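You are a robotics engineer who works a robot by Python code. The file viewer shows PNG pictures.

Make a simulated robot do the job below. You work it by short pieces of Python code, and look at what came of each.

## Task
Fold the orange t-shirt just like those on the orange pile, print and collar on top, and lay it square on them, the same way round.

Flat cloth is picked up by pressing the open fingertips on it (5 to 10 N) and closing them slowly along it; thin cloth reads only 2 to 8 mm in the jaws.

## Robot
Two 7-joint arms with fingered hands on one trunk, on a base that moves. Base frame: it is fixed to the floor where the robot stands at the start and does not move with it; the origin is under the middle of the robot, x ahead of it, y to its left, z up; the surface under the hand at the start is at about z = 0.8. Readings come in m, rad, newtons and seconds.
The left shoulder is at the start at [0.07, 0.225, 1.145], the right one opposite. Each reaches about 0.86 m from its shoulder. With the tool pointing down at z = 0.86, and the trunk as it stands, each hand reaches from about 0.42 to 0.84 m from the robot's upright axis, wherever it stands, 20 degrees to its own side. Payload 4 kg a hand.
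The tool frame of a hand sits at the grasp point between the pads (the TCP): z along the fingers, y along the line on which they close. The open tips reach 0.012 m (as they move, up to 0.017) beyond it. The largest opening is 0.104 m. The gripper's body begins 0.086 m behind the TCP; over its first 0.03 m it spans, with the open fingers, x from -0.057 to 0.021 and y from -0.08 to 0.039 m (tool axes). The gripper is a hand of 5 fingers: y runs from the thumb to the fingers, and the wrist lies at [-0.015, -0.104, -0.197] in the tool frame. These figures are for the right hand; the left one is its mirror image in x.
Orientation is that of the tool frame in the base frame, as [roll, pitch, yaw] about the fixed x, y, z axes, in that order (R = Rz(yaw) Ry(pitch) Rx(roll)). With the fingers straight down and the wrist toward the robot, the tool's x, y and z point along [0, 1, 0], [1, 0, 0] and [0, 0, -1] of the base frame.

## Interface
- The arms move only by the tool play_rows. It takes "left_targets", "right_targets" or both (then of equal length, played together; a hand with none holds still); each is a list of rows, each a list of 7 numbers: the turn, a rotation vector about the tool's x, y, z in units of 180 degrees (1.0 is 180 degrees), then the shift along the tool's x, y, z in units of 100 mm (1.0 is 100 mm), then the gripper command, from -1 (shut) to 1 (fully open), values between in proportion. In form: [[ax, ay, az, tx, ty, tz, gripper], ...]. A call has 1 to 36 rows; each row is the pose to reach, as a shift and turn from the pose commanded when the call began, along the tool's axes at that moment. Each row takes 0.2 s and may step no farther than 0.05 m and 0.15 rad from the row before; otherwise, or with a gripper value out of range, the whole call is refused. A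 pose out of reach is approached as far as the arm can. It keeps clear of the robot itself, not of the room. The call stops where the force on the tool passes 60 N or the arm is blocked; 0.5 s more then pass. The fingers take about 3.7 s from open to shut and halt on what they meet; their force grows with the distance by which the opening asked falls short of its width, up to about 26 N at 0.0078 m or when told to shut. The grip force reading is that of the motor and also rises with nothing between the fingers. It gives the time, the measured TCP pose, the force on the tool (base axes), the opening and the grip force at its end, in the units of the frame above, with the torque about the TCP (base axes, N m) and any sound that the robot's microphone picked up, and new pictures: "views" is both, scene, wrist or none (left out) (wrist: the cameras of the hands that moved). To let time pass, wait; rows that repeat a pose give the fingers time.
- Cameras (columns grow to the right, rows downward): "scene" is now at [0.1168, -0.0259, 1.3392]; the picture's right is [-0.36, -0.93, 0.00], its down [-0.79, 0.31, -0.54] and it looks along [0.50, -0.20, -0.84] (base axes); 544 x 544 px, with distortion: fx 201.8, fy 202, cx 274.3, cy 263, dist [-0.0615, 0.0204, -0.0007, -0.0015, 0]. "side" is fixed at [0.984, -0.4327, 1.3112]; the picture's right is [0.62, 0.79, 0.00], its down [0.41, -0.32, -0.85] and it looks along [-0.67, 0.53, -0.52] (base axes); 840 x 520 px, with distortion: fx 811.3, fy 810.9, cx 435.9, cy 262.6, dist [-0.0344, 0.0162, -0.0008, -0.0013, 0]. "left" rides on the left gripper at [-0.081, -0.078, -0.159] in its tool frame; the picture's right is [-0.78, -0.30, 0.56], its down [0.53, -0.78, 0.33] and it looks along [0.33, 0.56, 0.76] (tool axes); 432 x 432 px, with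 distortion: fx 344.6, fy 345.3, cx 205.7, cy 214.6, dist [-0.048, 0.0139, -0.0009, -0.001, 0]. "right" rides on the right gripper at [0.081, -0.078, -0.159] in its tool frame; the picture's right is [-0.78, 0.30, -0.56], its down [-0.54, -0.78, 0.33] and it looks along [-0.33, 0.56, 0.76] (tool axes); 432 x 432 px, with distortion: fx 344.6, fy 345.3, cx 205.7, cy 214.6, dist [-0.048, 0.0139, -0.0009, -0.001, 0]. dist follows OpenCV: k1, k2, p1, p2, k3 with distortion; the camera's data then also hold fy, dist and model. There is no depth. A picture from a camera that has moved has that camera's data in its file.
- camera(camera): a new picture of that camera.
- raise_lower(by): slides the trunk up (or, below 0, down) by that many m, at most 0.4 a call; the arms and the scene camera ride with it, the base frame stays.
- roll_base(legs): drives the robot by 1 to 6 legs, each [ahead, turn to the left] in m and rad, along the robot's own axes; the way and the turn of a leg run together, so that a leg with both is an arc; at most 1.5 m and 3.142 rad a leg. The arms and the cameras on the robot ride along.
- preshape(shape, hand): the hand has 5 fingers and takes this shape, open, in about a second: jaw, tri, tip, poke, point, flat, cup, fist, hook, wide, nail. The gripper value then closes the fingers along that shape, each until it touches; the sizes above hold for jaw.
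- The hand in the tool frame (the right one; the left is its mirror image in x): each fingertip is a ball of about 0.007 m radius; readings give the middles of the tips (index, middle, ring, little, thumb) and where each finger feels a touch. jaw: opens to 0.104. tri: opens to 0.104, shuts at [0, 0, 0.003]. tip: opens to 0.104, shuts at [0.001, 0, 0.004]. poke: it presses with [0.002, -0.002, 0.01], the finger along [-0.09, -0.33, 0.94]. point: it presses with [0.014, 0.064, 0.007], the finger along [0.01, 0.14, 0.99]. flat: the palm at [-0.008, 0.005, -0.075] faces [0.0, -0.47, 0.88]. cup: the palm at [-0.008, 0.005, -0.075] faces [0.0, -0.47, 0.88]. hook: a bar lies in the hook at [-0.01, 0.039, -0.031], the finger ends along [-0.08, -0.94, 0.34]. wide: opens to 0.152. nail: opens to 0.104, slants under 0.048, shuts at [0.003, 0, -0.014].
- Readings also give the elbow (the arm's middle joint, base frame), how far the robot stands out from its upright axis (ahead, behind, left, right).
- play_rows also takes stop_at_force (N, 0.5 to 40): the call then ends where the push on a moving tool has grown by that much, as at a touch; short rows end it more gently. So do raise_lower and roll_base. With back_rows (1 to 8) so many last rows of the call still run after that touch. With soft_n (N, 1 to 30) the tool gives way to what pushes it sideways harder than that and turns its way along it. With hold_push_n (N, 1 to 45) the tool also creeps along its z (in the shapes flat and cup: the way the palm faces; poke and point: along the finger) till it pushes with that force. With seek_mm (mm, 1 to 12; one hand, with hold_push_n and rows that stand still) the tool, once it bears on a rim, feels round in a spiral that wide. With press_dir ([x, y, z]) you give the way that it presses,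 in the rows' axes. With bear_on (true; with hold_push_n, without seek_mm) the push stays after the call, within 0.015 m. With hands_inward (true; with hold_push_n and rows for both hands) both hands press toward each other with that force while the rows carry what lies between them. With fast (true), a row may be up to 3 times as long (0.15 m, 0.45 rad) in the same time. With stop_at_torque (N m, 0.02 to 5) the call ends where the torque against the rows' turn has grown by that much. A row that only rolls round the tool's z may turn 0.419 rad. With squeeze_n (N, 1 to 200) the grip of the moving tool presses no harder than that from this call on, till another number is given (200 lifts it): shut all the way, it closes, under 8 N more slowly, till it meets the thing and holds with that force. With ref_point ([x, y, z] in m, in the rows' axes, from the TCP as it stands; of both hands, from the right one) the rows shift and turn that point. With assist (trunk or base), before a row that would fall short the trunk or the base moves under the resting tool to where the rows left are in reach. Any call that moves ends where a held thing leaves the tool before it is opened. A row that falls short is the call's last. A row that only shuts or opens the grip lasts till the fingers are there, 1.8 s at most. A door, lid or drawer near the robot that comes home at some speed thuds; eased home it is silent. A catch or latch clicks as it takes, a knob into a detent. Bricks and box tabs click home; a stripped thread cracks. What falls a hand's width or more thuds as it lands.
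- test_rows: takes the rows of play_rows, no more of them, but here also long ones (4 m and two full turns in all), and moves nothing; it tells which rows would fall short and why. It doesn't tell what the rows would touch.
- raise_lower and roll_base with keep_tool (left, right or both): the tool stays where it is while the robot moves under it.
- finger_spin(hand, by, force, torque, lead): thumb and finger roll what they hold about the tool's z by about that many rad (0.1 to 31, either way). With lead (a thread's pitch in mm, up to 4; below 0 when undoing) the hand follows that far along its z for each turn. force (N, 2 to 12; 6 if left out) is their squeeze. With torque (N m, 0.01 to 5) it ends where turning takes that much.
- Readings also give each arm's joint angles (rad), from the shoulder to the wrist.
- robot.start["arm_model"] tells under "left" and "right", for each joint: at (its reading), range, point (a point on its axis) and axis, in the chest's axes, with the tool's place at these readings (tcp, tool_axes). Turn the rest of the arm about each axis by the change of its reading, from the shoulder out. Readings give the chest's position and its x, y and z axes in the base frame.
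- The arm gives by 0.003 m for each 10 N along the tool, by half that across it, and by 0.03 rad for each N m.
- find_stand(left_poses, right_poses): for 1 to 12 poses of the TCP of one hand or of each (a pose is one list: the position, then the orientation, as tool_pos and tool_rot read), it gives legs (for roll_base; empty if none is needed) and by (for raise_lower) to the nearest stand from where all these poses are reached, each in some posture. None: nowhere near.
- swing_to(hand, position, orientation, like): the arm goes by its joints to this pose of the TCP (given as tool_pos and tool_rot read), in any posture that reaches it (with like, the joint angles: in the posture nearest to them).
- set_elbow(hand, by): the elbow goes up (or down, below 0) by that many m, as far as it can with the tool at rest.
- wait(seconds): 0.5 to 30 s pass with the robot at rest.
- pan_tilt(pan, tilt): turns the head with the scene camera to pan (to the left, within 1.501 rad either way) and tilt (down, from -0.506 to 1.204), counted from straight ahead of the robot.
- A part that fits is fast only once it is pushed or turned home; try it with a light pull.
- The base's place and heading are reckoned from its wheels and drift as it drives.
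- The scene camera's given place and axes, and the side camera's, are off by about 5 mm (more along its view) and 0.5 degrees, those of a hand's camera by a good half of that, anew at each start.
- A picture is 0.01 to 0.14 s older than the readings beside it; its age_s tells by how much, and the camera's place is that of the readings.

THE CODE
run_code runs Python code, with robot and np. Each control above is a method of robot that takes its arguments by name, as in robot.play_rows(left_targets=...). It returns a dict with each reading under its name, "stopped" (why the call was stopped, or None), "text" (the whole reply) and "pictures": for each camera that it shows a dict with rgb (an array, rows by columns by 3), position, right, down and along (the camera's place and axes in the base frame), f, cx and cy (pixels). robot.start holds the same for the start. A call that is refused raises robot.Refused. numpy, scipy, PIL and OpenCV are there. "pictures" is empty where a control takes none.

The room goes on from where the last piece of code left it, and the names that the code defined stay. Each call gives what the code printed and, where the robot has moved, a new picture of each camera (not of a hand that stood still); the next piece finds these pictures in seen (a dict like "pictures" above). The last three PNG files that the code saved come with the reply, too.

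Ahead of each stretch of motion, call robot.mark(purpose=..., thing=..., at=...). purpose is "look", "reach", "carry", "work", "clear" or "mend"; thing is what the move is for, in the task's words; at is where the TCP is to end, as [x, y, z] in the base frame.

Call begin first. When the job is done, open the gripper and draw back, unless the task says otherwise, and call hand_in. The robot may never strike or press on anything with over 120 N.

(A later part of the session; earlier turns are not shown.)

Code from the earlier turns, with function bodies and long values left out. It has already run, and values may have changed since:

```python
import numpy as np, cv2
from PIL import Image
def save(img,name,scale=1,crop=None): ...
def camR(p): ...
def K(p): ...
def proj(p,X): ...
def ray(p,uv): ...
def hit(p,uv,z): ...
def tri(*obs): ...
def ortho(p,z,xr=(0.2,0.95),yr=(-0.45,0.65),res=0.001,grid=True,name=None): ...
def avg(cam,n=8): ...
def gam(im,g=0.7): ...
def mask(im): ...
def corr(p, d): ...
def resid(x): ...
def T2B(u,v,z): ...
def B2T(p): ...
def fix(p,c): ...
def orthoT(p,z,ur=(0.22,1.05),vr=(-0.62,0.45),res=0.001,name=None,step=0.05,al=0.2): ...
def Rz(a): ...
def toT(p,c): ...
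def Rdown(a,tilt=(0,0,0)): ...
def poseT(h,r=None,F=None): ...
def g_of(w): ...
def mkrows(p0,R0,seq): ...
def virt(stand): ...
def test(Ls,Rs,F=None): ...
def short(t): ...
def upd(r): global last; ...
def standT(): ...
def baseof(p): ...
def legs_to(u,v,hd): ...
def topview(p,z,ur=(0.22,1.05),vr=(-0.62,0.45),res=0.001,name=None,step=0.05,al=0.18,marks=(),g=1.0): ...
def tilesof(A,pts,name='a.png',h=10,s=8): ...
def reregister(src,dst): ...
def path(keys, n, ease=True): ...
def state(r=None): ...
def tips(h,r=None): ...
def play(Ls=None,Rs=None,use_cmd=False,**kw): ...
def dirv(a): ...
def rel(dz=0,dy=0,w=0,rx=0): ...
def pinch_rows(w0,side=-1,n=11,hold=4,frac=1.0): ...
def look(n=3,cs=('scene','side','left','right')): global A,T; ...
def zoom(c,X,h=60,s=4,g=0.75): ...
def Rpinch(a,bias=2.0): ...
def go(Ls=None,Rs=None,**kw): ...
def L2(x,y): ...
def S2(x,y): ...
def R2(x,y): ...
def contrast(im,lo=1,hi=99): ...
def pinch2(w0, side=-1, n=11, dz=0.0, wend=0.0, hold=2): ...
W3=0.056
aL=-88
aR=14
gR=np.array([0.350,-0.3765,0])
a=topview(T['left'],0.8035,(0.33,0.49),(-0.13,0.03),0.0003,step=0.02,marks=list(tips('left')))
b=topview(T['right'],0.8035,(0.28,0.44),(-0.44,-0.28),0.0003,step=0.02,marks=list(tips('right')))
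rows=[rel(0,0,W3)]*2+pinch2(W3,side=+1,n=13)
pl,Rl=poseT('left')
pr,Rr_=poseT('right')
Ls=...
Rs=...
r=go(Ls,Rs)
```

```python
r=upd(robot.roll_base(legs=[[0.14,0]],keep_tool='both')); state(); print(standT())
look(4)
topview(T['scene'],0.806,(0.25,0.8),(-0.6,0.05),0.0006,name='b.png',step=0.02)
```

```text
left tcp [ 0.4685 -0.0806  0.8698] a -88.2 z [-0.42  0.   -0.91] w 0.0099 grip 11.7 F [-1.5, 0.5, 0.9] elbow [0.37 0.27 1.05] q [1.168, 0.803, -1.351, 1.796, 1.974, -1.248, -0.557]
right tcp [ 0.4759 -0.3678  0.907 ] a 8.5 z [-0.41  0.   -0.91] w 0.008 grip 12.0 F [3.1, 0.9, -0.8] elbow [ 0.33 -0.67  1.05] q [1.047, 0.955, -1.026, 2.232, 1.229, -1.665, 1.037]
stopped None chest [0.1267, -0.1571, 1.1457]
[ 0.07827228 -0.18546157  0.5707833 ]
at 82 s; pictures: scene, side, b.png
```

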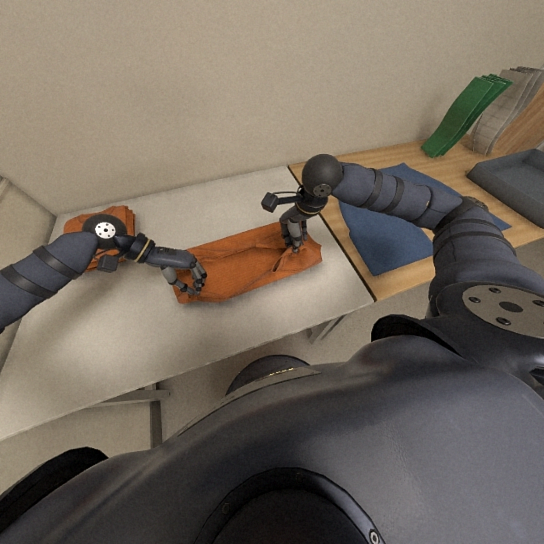

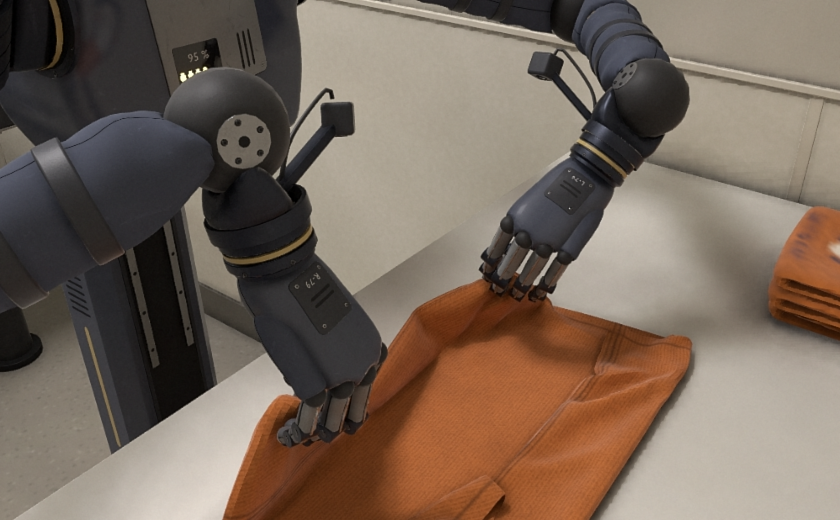

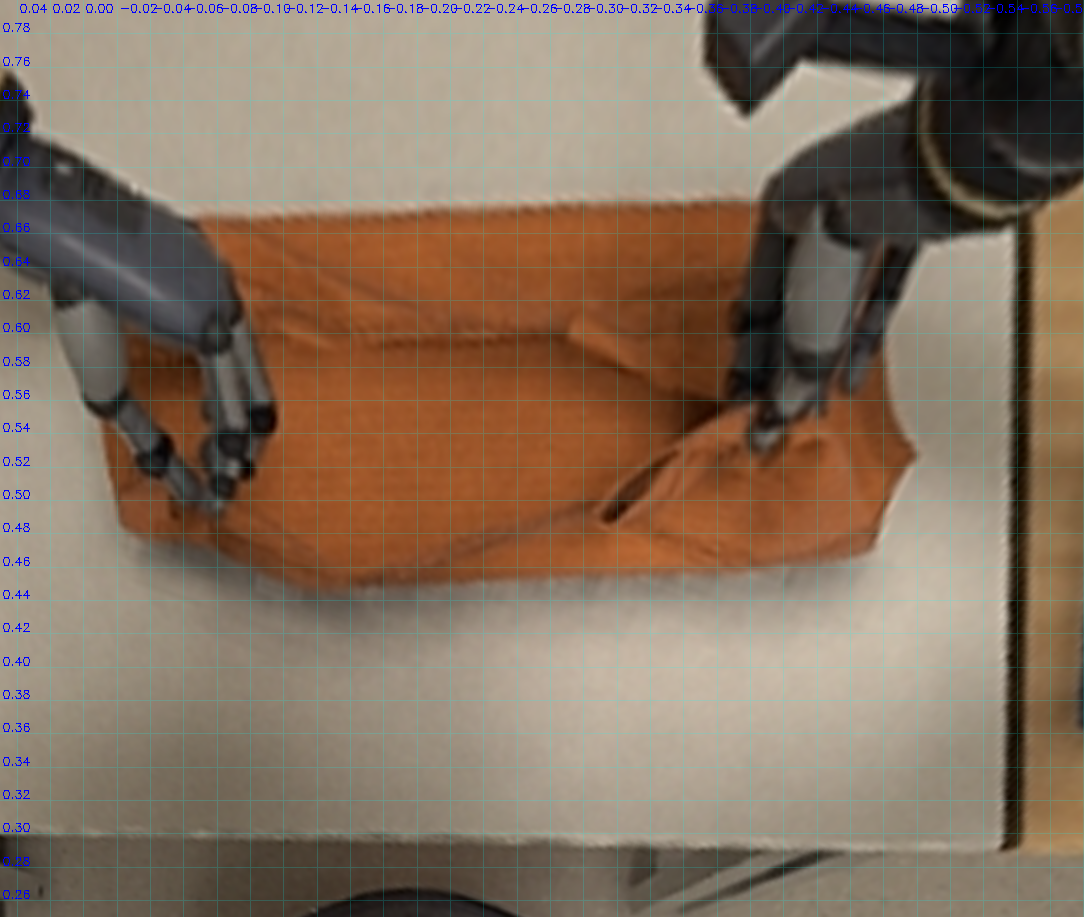

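```python
pl,Rl=poseT('left'); pr,Rr_=poseT('right')
Ls=path([(0,pl,Rl,0),(0.5,[0.500,-0.070,0.866],Rdown(aL,(0,40,0)),0),(1,[0.524,-0.067,0.848],Rdown(aL,(0,52,0)),0)],12)
Rs=path([(0,pr,Rr_,0),(0.5,[0.542,-0.367,0.893],Rdown(6,(0,36,0)),0),(1,[0.579,-0.366,0.856],Rdown(4,(0,46,0)),0)],12)
r=go(Ls,Rs); print(tips('left').round(3),tips('right').round(3))
look(4)
save(gam(A['side']['rgb'],0.7),'a.png',2.5,(200,220,740,520))
topview(T['scene'],0.808,(0.35,0.8),(-0.56,0.05),0.0005,name='b.png',step=0.02)
```

```text
left tcp [ 0.5234 -0.0675  0.8486] a -88.9 z [-0.79  0.   -0.62] w 0.0099 grip 11.4 F [-1.0, -1.0, 3.0] elbow [0.42 0.18 1.02] q [1.141, 0.485, -1.36, 1.052, 2.236, -1.689, -0.707]
right tcp [ 0.5786 -0.366   0.8556] a 5.7 z [-0.72 -0.   -0.7 ] w 0.008 grip 11.8 F [1.0, 0.0, 0.4] elbow [ 0.41 -0.58  1.03] q [1.133, 0.607, -1.119, 1.44, 1.328, -1.785, 0.707]
stopped None chest [0.1263, -0.1573, 1.1457]
[[ 0.516 -0.077  0.852]
 [ 0.529 -0.079  0.838]
 [ 0.54  -0.074  0.826]
 [ 0.559 -0.075  0.822]
 [ 0.523 -0.064  0.849]] [[ 0.583 -0.36   0.845]
 [ 0.584 -0.377  0.845]
 [ 0.585 -0.393  0.85 ]
 [ 0.596 -0.408  0.856]
 [ 0.575 -0.367  0.858]]
at 86 s; pictures: scene, right, left, side, a.png, b.png
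```

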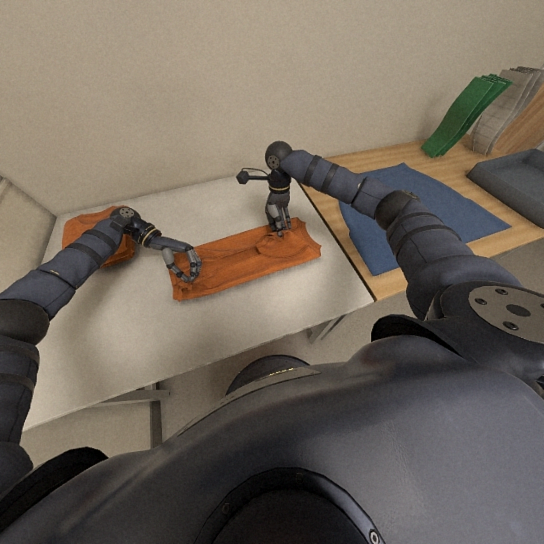

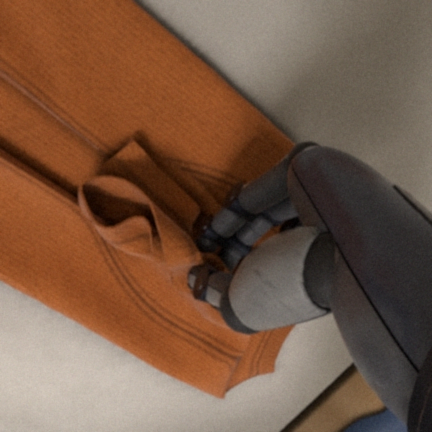

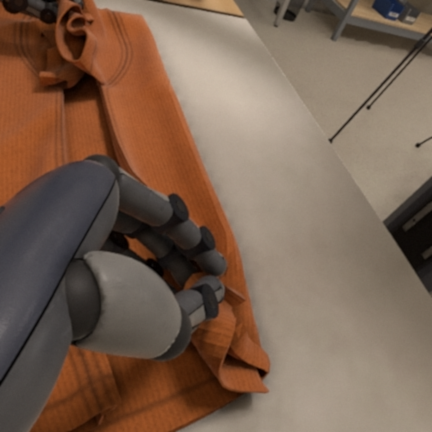

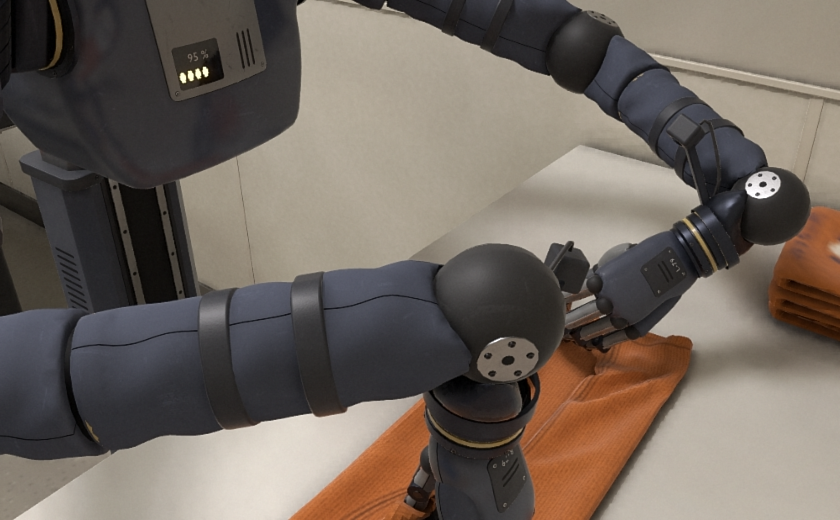

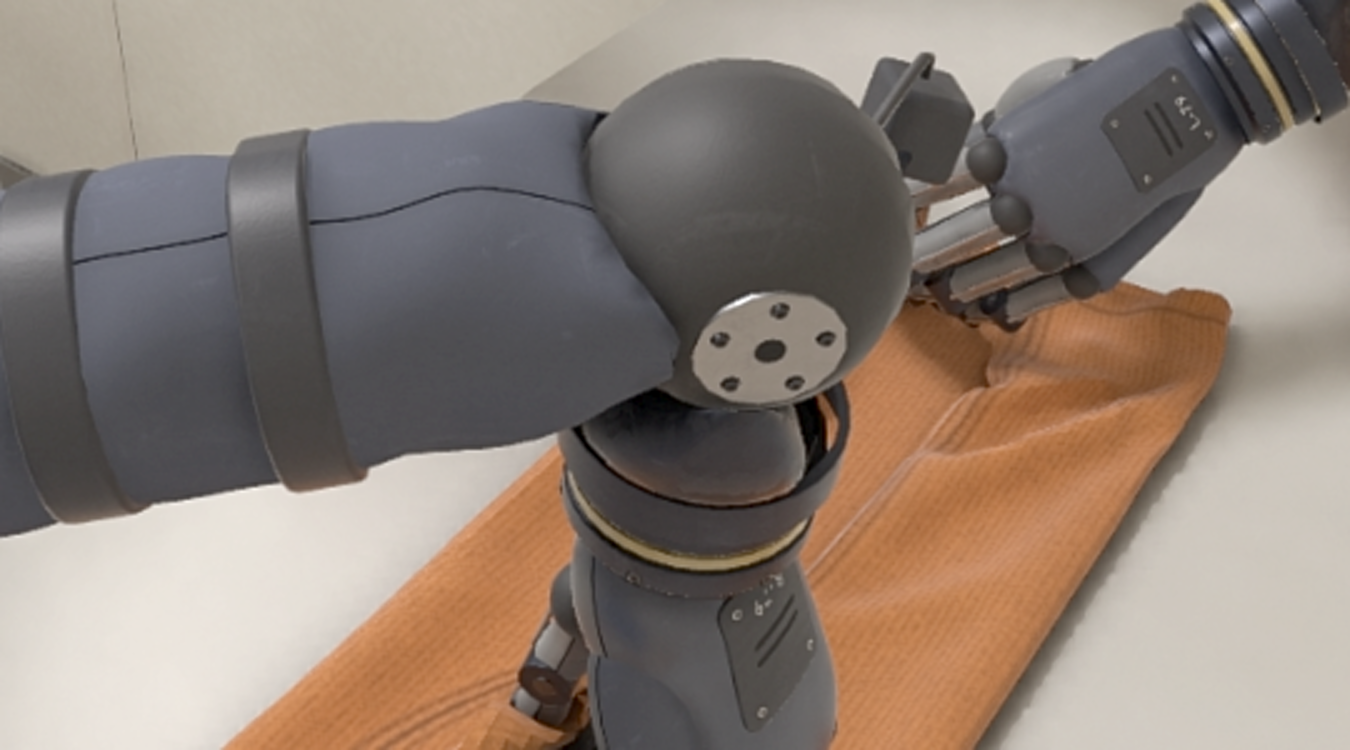

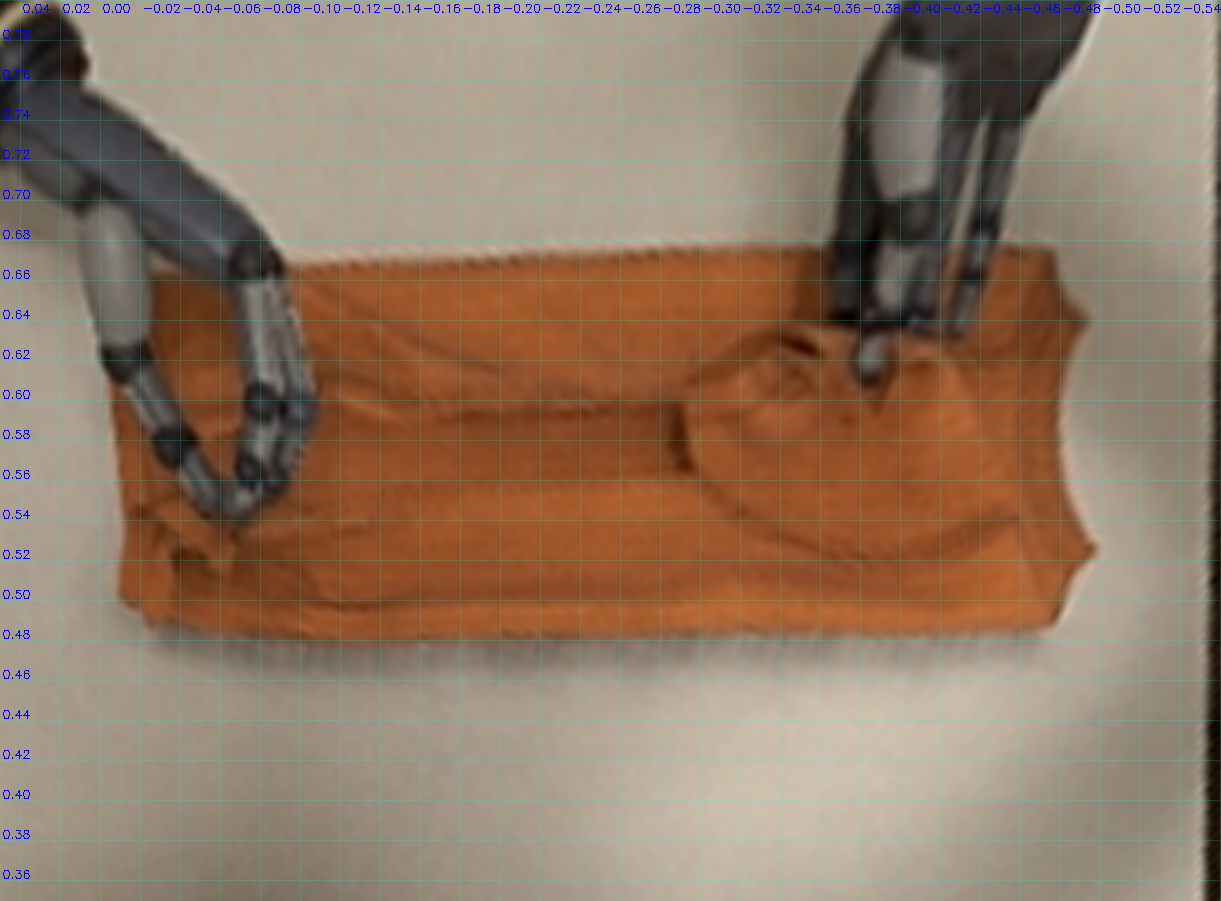

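```python
pl,Rl=poseT('left'); pr,Rr_=poseT('right')
Ls=path([(0,pl,Rl,0.008),(0.55,[0.528,-0.060,0.850],Rdown(aL,(0,48,0)),0.036),(1,[0.545,-0.055,0.880],Rdown(-75,(0,25,0)),0.04)],13,ease=False)
Rs=path([(0,pr,Rr_,0.007),(0.55,[0.604,-0.366,0.850],Rdown(4,(0,26,0)),0.034),(1,[0.635,-0.366,0.846],Rdown(4,(0,5,0)),0.04)],13,ease=False)
robot.mark(purpose='clear',thing='orange t-shirt',at=baseof(Rs[-1][0]))
r=go(Ls,Rs); print(tips('left').round(3),tips('right').round(3))
look(4)
save(np.hstack([gam(A['left']['rgb'],0.6)[170:430,130:432],gam(A['right']['rgb'],0.6)[170:430,0:300]]),'a.png',2.6)
topview(T['scene'],0.812,(0.42,0.75),(-0.53,0.03),0.00045,name='b.png',step=0.02,g=0.8)
```

```text
left tcp [ 0.5448 -0.0544  0.88  ] a -76.4 z [-0.42 -0.   -0.91] w 0.0391 grip 0.0 F [-1.2, 0.3, 0.0] elbow [0.38 0.26 1.07] q [1.251, 0.757, -1.351, 1.569, 1.955, -1.295, -0.482]
right tcp [ 0.635  -0.3659  0.8464] a 4.2 z [-0.09  0.   -1.  ] w 0.0407 grip 0.0 F [0.8, 0.7, 0.5] elbow [ 0.36 -0.63  1.02] q [1.018, 0.798, -1.141, 1.859, 0.784, -1.335, 0.922]
stopped None chest [0.1263, -0.1573, 1.1448]
[[ 0.544 -0.081  0.877]
 [ 0.559 -0.078  0.869]
 [ 0.575 -0.073  0.866]
 [ 0.594 -0.072  0.87 ]
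 [ 0.537 -0.028  0.88 ]] [[ 0.661 -0.358  0.839]
 [ 0.662 -0.375  0.84 ]
 [ 0.664 -0.391  0.844]
 [ 0.668 -0.407  0.856]
 [ 0.607 -0.367  0.846]]
at 89 s; pictures: scene, right, left, side, a.png, b.png
```

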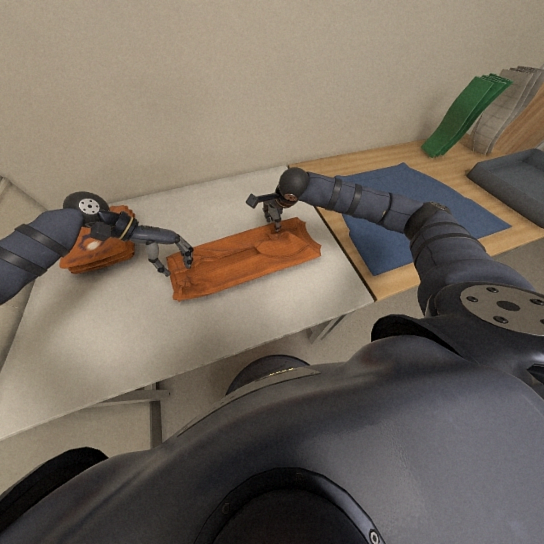

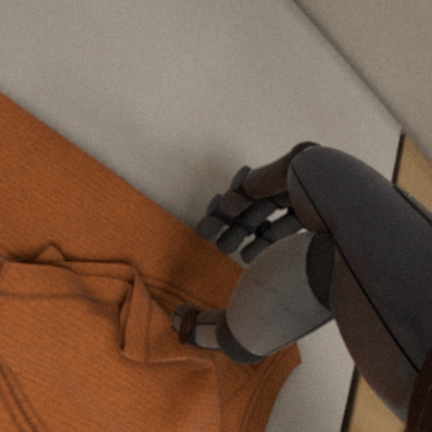

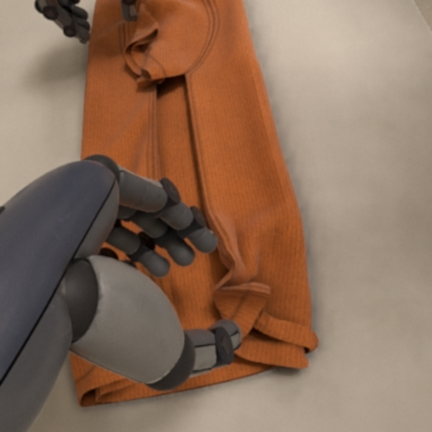

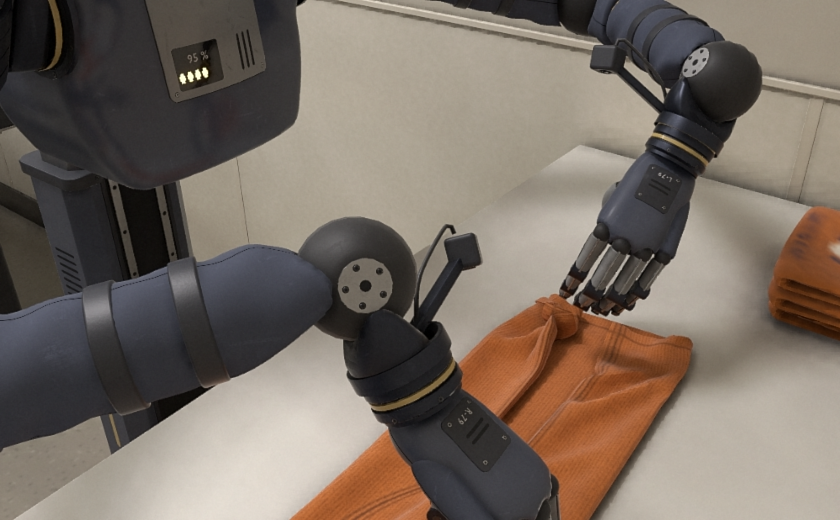

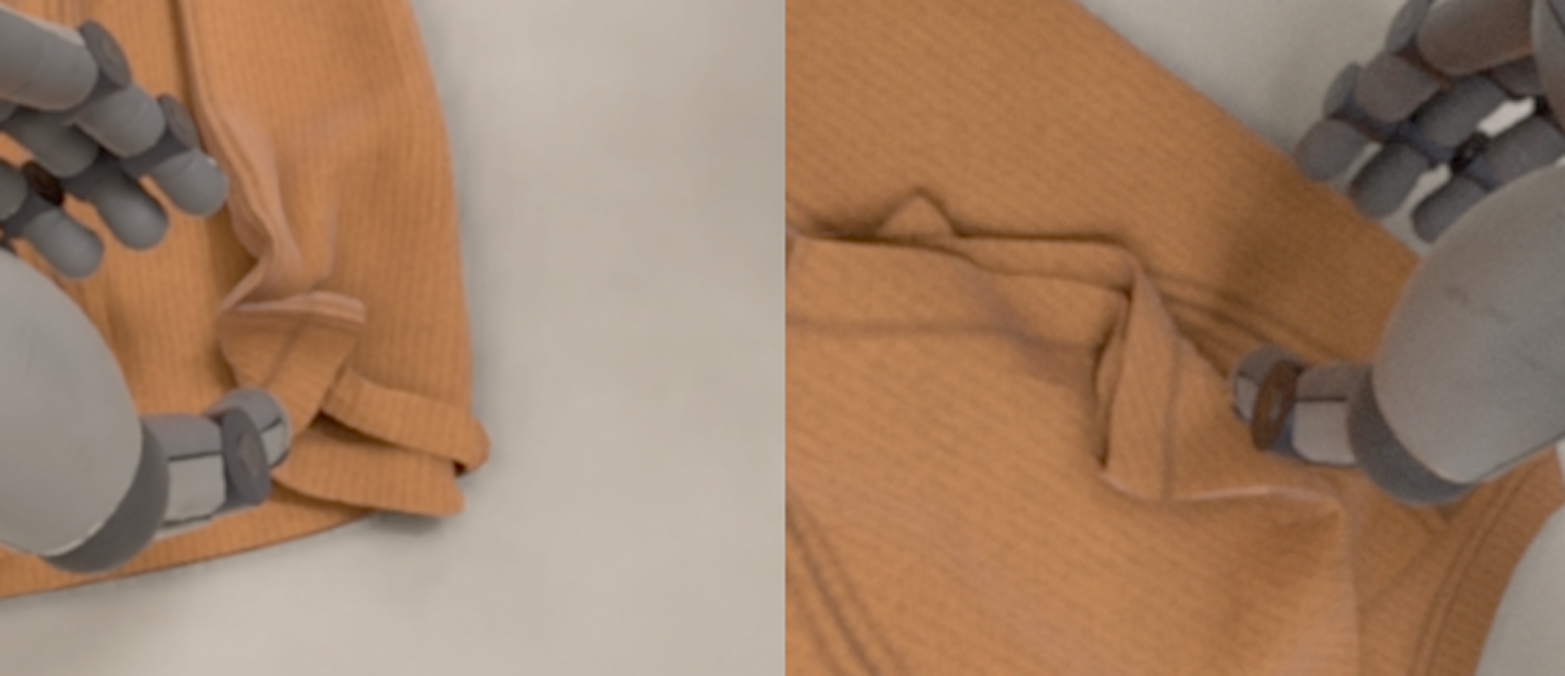

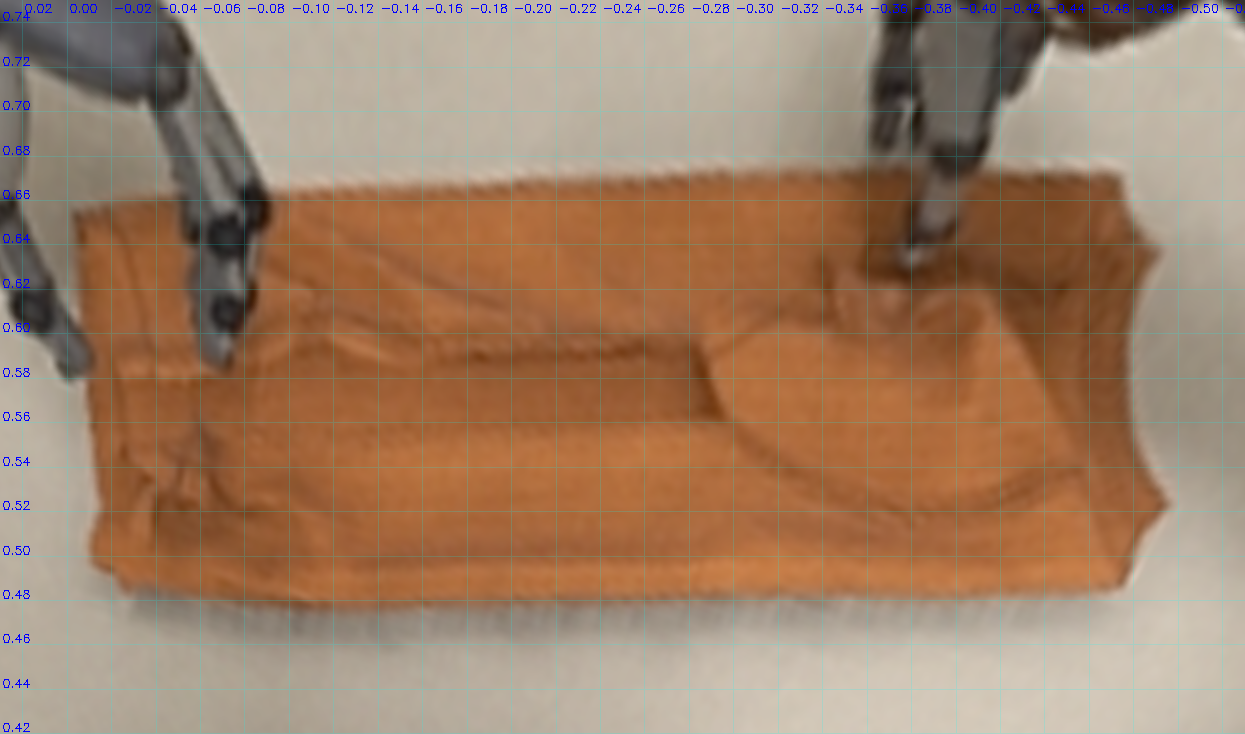

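```python
look(8)
save(gam(A['left']['rgb'],0.7),'a.png',6,(170,210,340,400))
save(gam(A['side']['rgb'],0.7),'b.png',7,(480,270,640,400))
a=topview(T['left'],0.82,(0.45,0.61),(-0.14,0.02),0.00028,step=0.02,g=0.7)
b=topview(T['side'],0.82,(0.45,0.61),(-0.14,0.02),0.00028,step=0.02,g=0.7)
Image.fromarray(np.hstack([a[:570],b[:570]])).save('c.png')
```

```text
at 89 s; pictures: a.png, b.png, c.png
```

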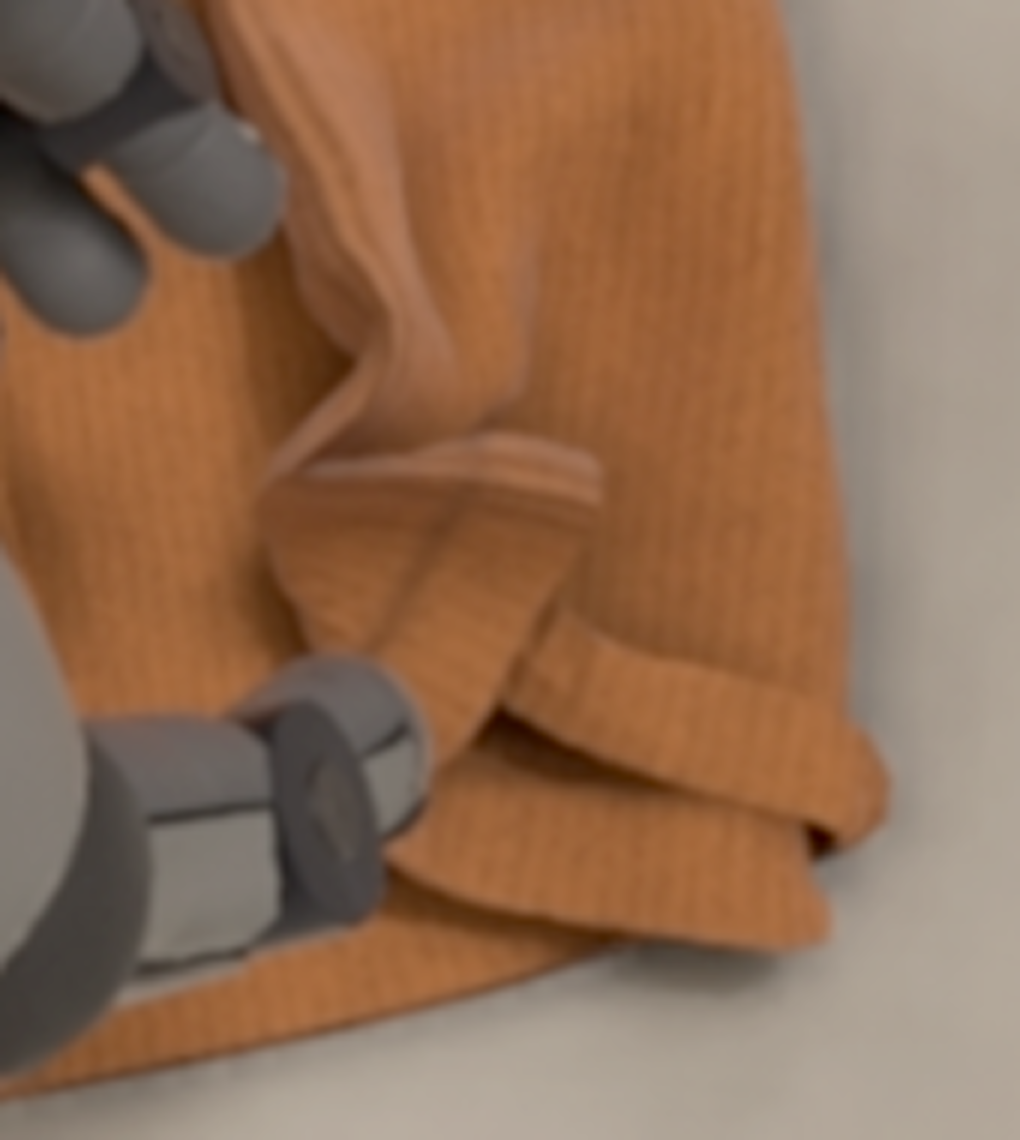

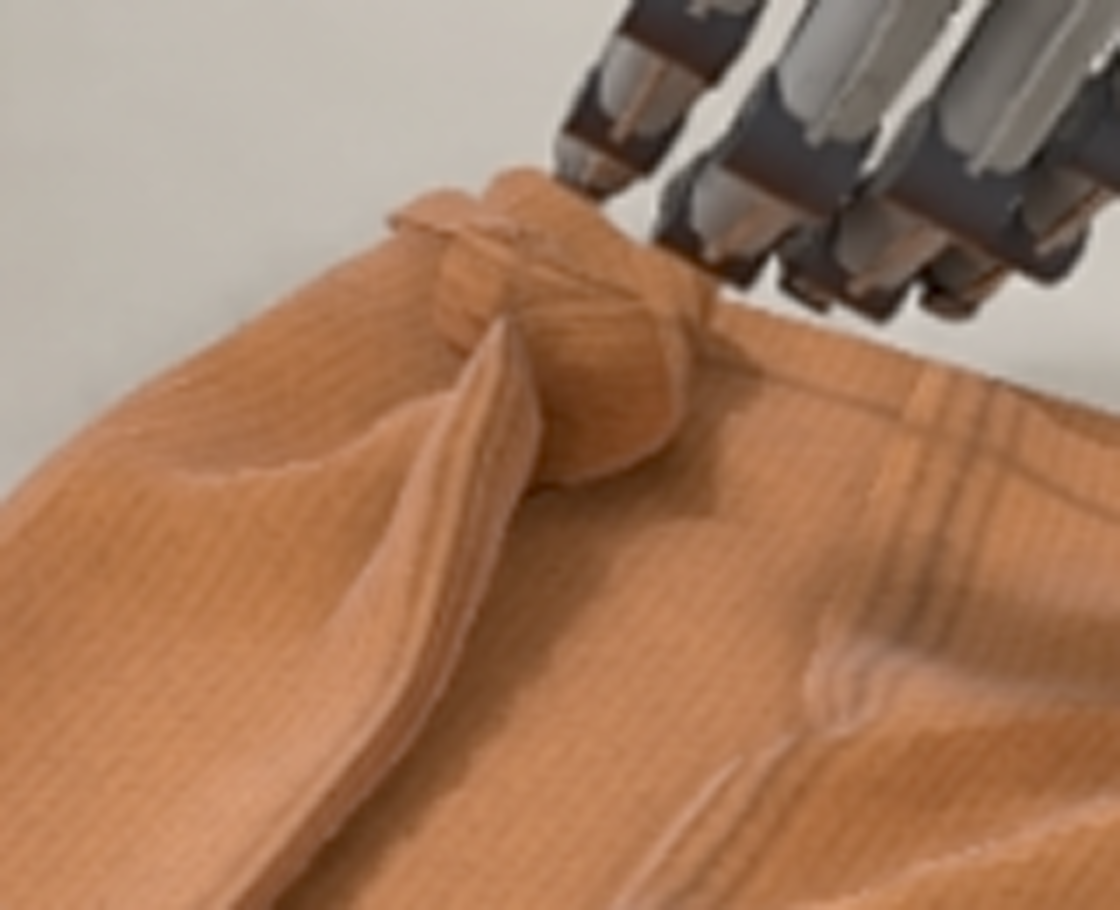

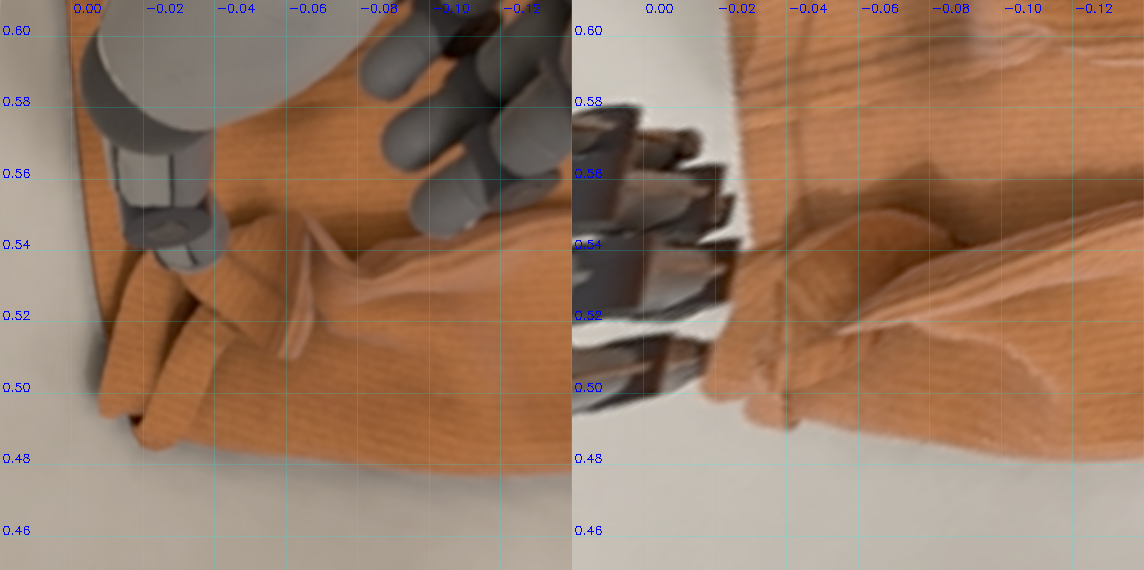

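```python
def stereo(pa,pb,ur,vr,zs=np.arange(0.80,0.86,0.001),res=0.001,win=15):
    best=None;cs=[]
    for z in zs:
        a=cv2.cvtColor(topview(pa,z,ur,vr,res,step=0),cv2.COLOR_RGB2GRAY).astype(np.float32)
        b=cv2.cvtColor(topview(pb,z,ur,vr,res,step=0),cv2.COLOR_RGB2GRAY).astype(np.float32)
        a=np.log(a+5);b=np.log(b+5)
        a=cv2.GaussianBlur(a,(0,0),1.2)-cv2.GaussianBlur(a,(0,0),6); b=cv2.GaussianBlur(b,(0,0),1.2)-cv2.GaussianBlur(b,(0,0),6)
        f=lambda x: cv2.GaussianBlur(x,(0,0),win/2)
        cs.append(f(a*b)/np.sqrt(f(a*a)*f(b*b)+1e-9))
    cs=np.array(cs); return zs[cs.argmax(0)],cs.max(0)
save(gam(A['left']['rgb'],0.7),'a.png',7,(100,0,250,110))
save(gam(A['right']['rgb'],0.6),'b.png',4,(0,220,260,432))
a=topview(T['right'],0.825,(0.48,0.70),(-0.50,-0.26),0.0004,step=0.02,g=0.7)
b=topview(T['left'],0.825,(0.48,0.70),(-0.50,-0.26),0.0004,step=0.02,g=0.7)
c=topview(T['scene'],0.825,(0.48,0.70),(-0.50,-0.26),0.0004,step=0.02,g=0.7)
Image.fromarray(np.hstack([a[:548],b[:548],c[:548]])).save('c.png')
```

```text
at 89 s; pictures: a.png, b.png, c.png
```

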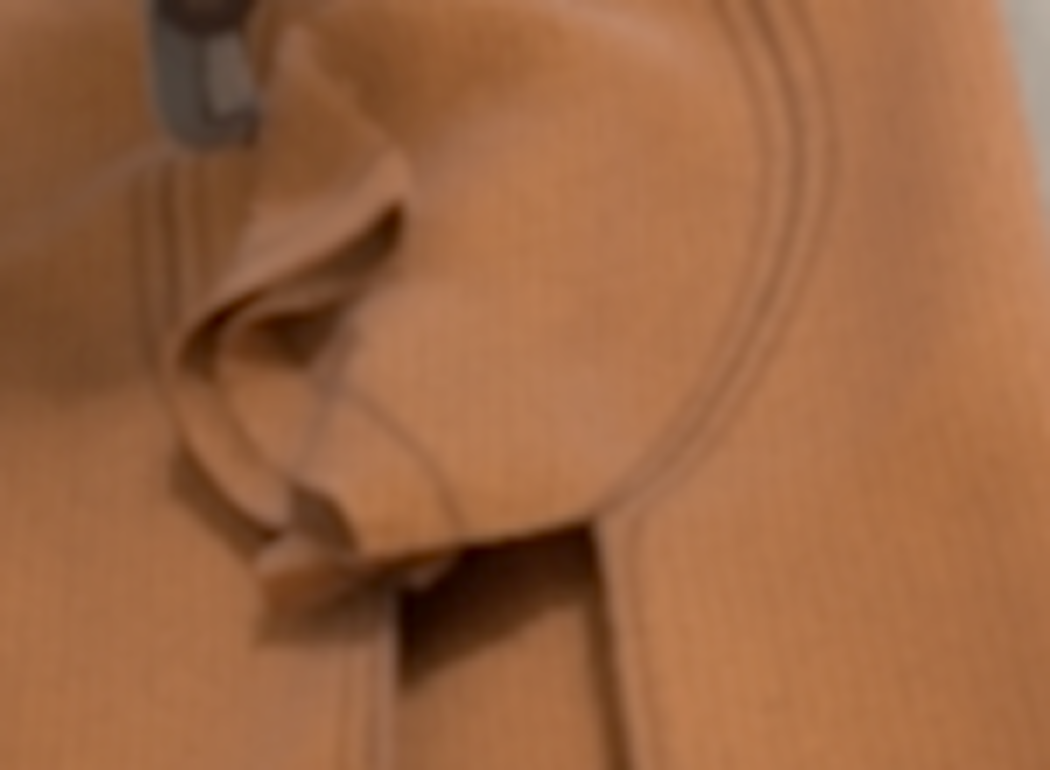

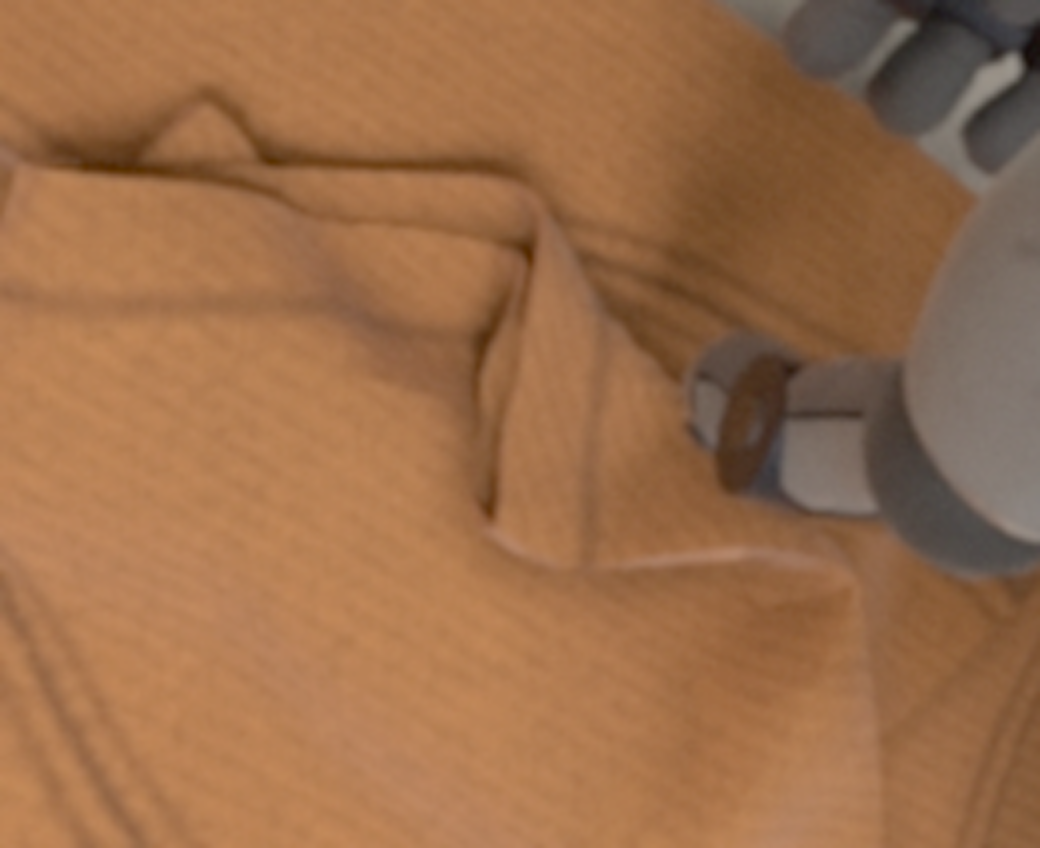

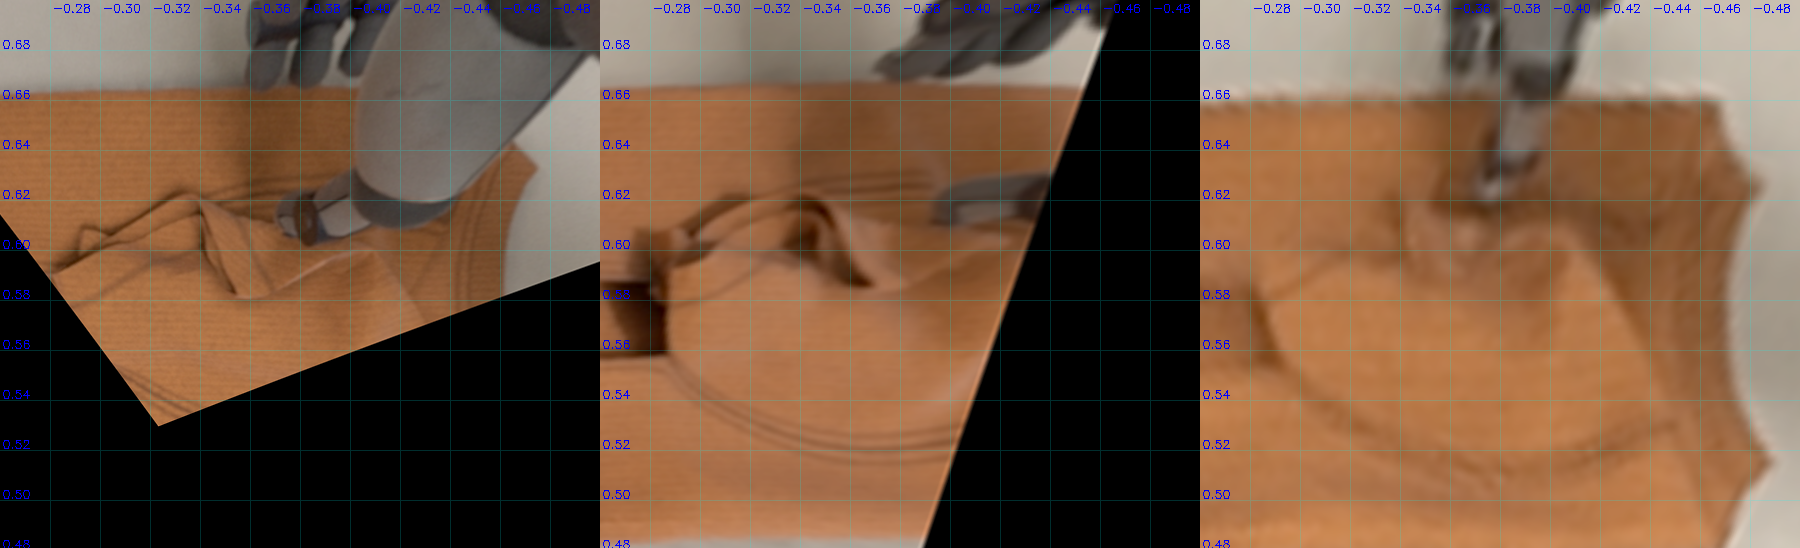

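```python
pl,Rl=poseT('left'); pr,Rr_=poseT('right')
aS=-115; d=-dirv(aS)   # the way the thumb goes
th0=np.array([0.514,-0.059,0]); c0=th0-d*0.0135; c1=c0+d*0.031
Ls=path([(0,pl,Rl,0.039),(0.65,c0+[0,0,0.862],Rdown(aS),0.012),(1,c0+[0,0,0.8225],Rdown(aS),0.012)],12)
Ls+=path([(0,c0+[0,0,0.8225],Rdown(aS),0.012),(1,c1+[0,0,0.8205],Rdown(aS),0.074)],14,ease=False)
Rb=Rdown(-10,(0,-6,0)); off=Rb@np.array([0,-0.028,0.003])
t0=np.array([0.560,-0.352,0.835]); t1=np.array([0.648,-0.378,0.828])
Rs=path([(0,pr,Rr_,0.04),(0.3,pr+[-0.008,0.003,0.022],Rdown(0),0.04),(0.7,t0-off+[0,0,0.025],Rb,0.04),(1,t0-off,Rb,0.04)],12)
Rs+=path([(0,t0-off,Rb,0.04),(1,t1-off,Rb,0.04)],14)
robot.mark(purpose='mend',thing='orange t-shirt, turned-back hem corner and sleeve tip',at=baseof(Ls[-1][0]))
r=go(Ls,Rs); print(tips('left').round(3),tips('right').round(3))
look(4)
save(np.hstack([gam(A['left']['rgb'],0.6)[170:430,130:432],gam(A['right']['rgb'],0.6)[170:430,0:300]]),'a.png',2.6)
topview(T['scene'],0.812,(0.42,0.75),(-0.53,0.03),0.00045,name='b.png',step=0.02,g=0.8)
save(gam(A['side']['rgb'],0.7),'c.png',6,(460,260,660,400))
```

```text
left tcp [ 0.5219 -0.0433  0.8206] a -115.0 z [ 0.    0.01 -1.  ] w 0.0745 grip 0.0 F [-4.1, 1.7, -0.1] elbow [0.36 0.26 1.04] q [1.122, 0.799, -1.346, 1.689, 1.862, -1.272, -1.264]
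right tcp [ 0.6754 -0.3827  0.834 ] a -10.1 z [ 0.11 -0.   -0.99] w 0.0407 grip 0.2 F [0.3, 0.6, -0.9] elbow [ 0.36 -0.62  1.01] q [0.958, 0.764, -1.169, 1.826, 0.454, -1.318, 1.218]
stopped None chest [0.1264, -0.1572, 1.1465]
[[ 0.498 -0.081  0.816]
 [ 0.513 -0.087  0.816]
 [ 0.529 -0.094  0.821]
 [ 0.541 -0.101  0.833]
 [ 0.541 -0.002  0.817]] [[ 0.703 -0.381  0.832]
 [ 0.7   -0.398  0.833]
 [ 0.697 -0.414  0.837]
 [ 0.695 -0.429  0.849]
 [ 0.649 -0.377  0.828]]
at 94 s; pictures: scene, right, left, side, a.png, b.png, c.png
```

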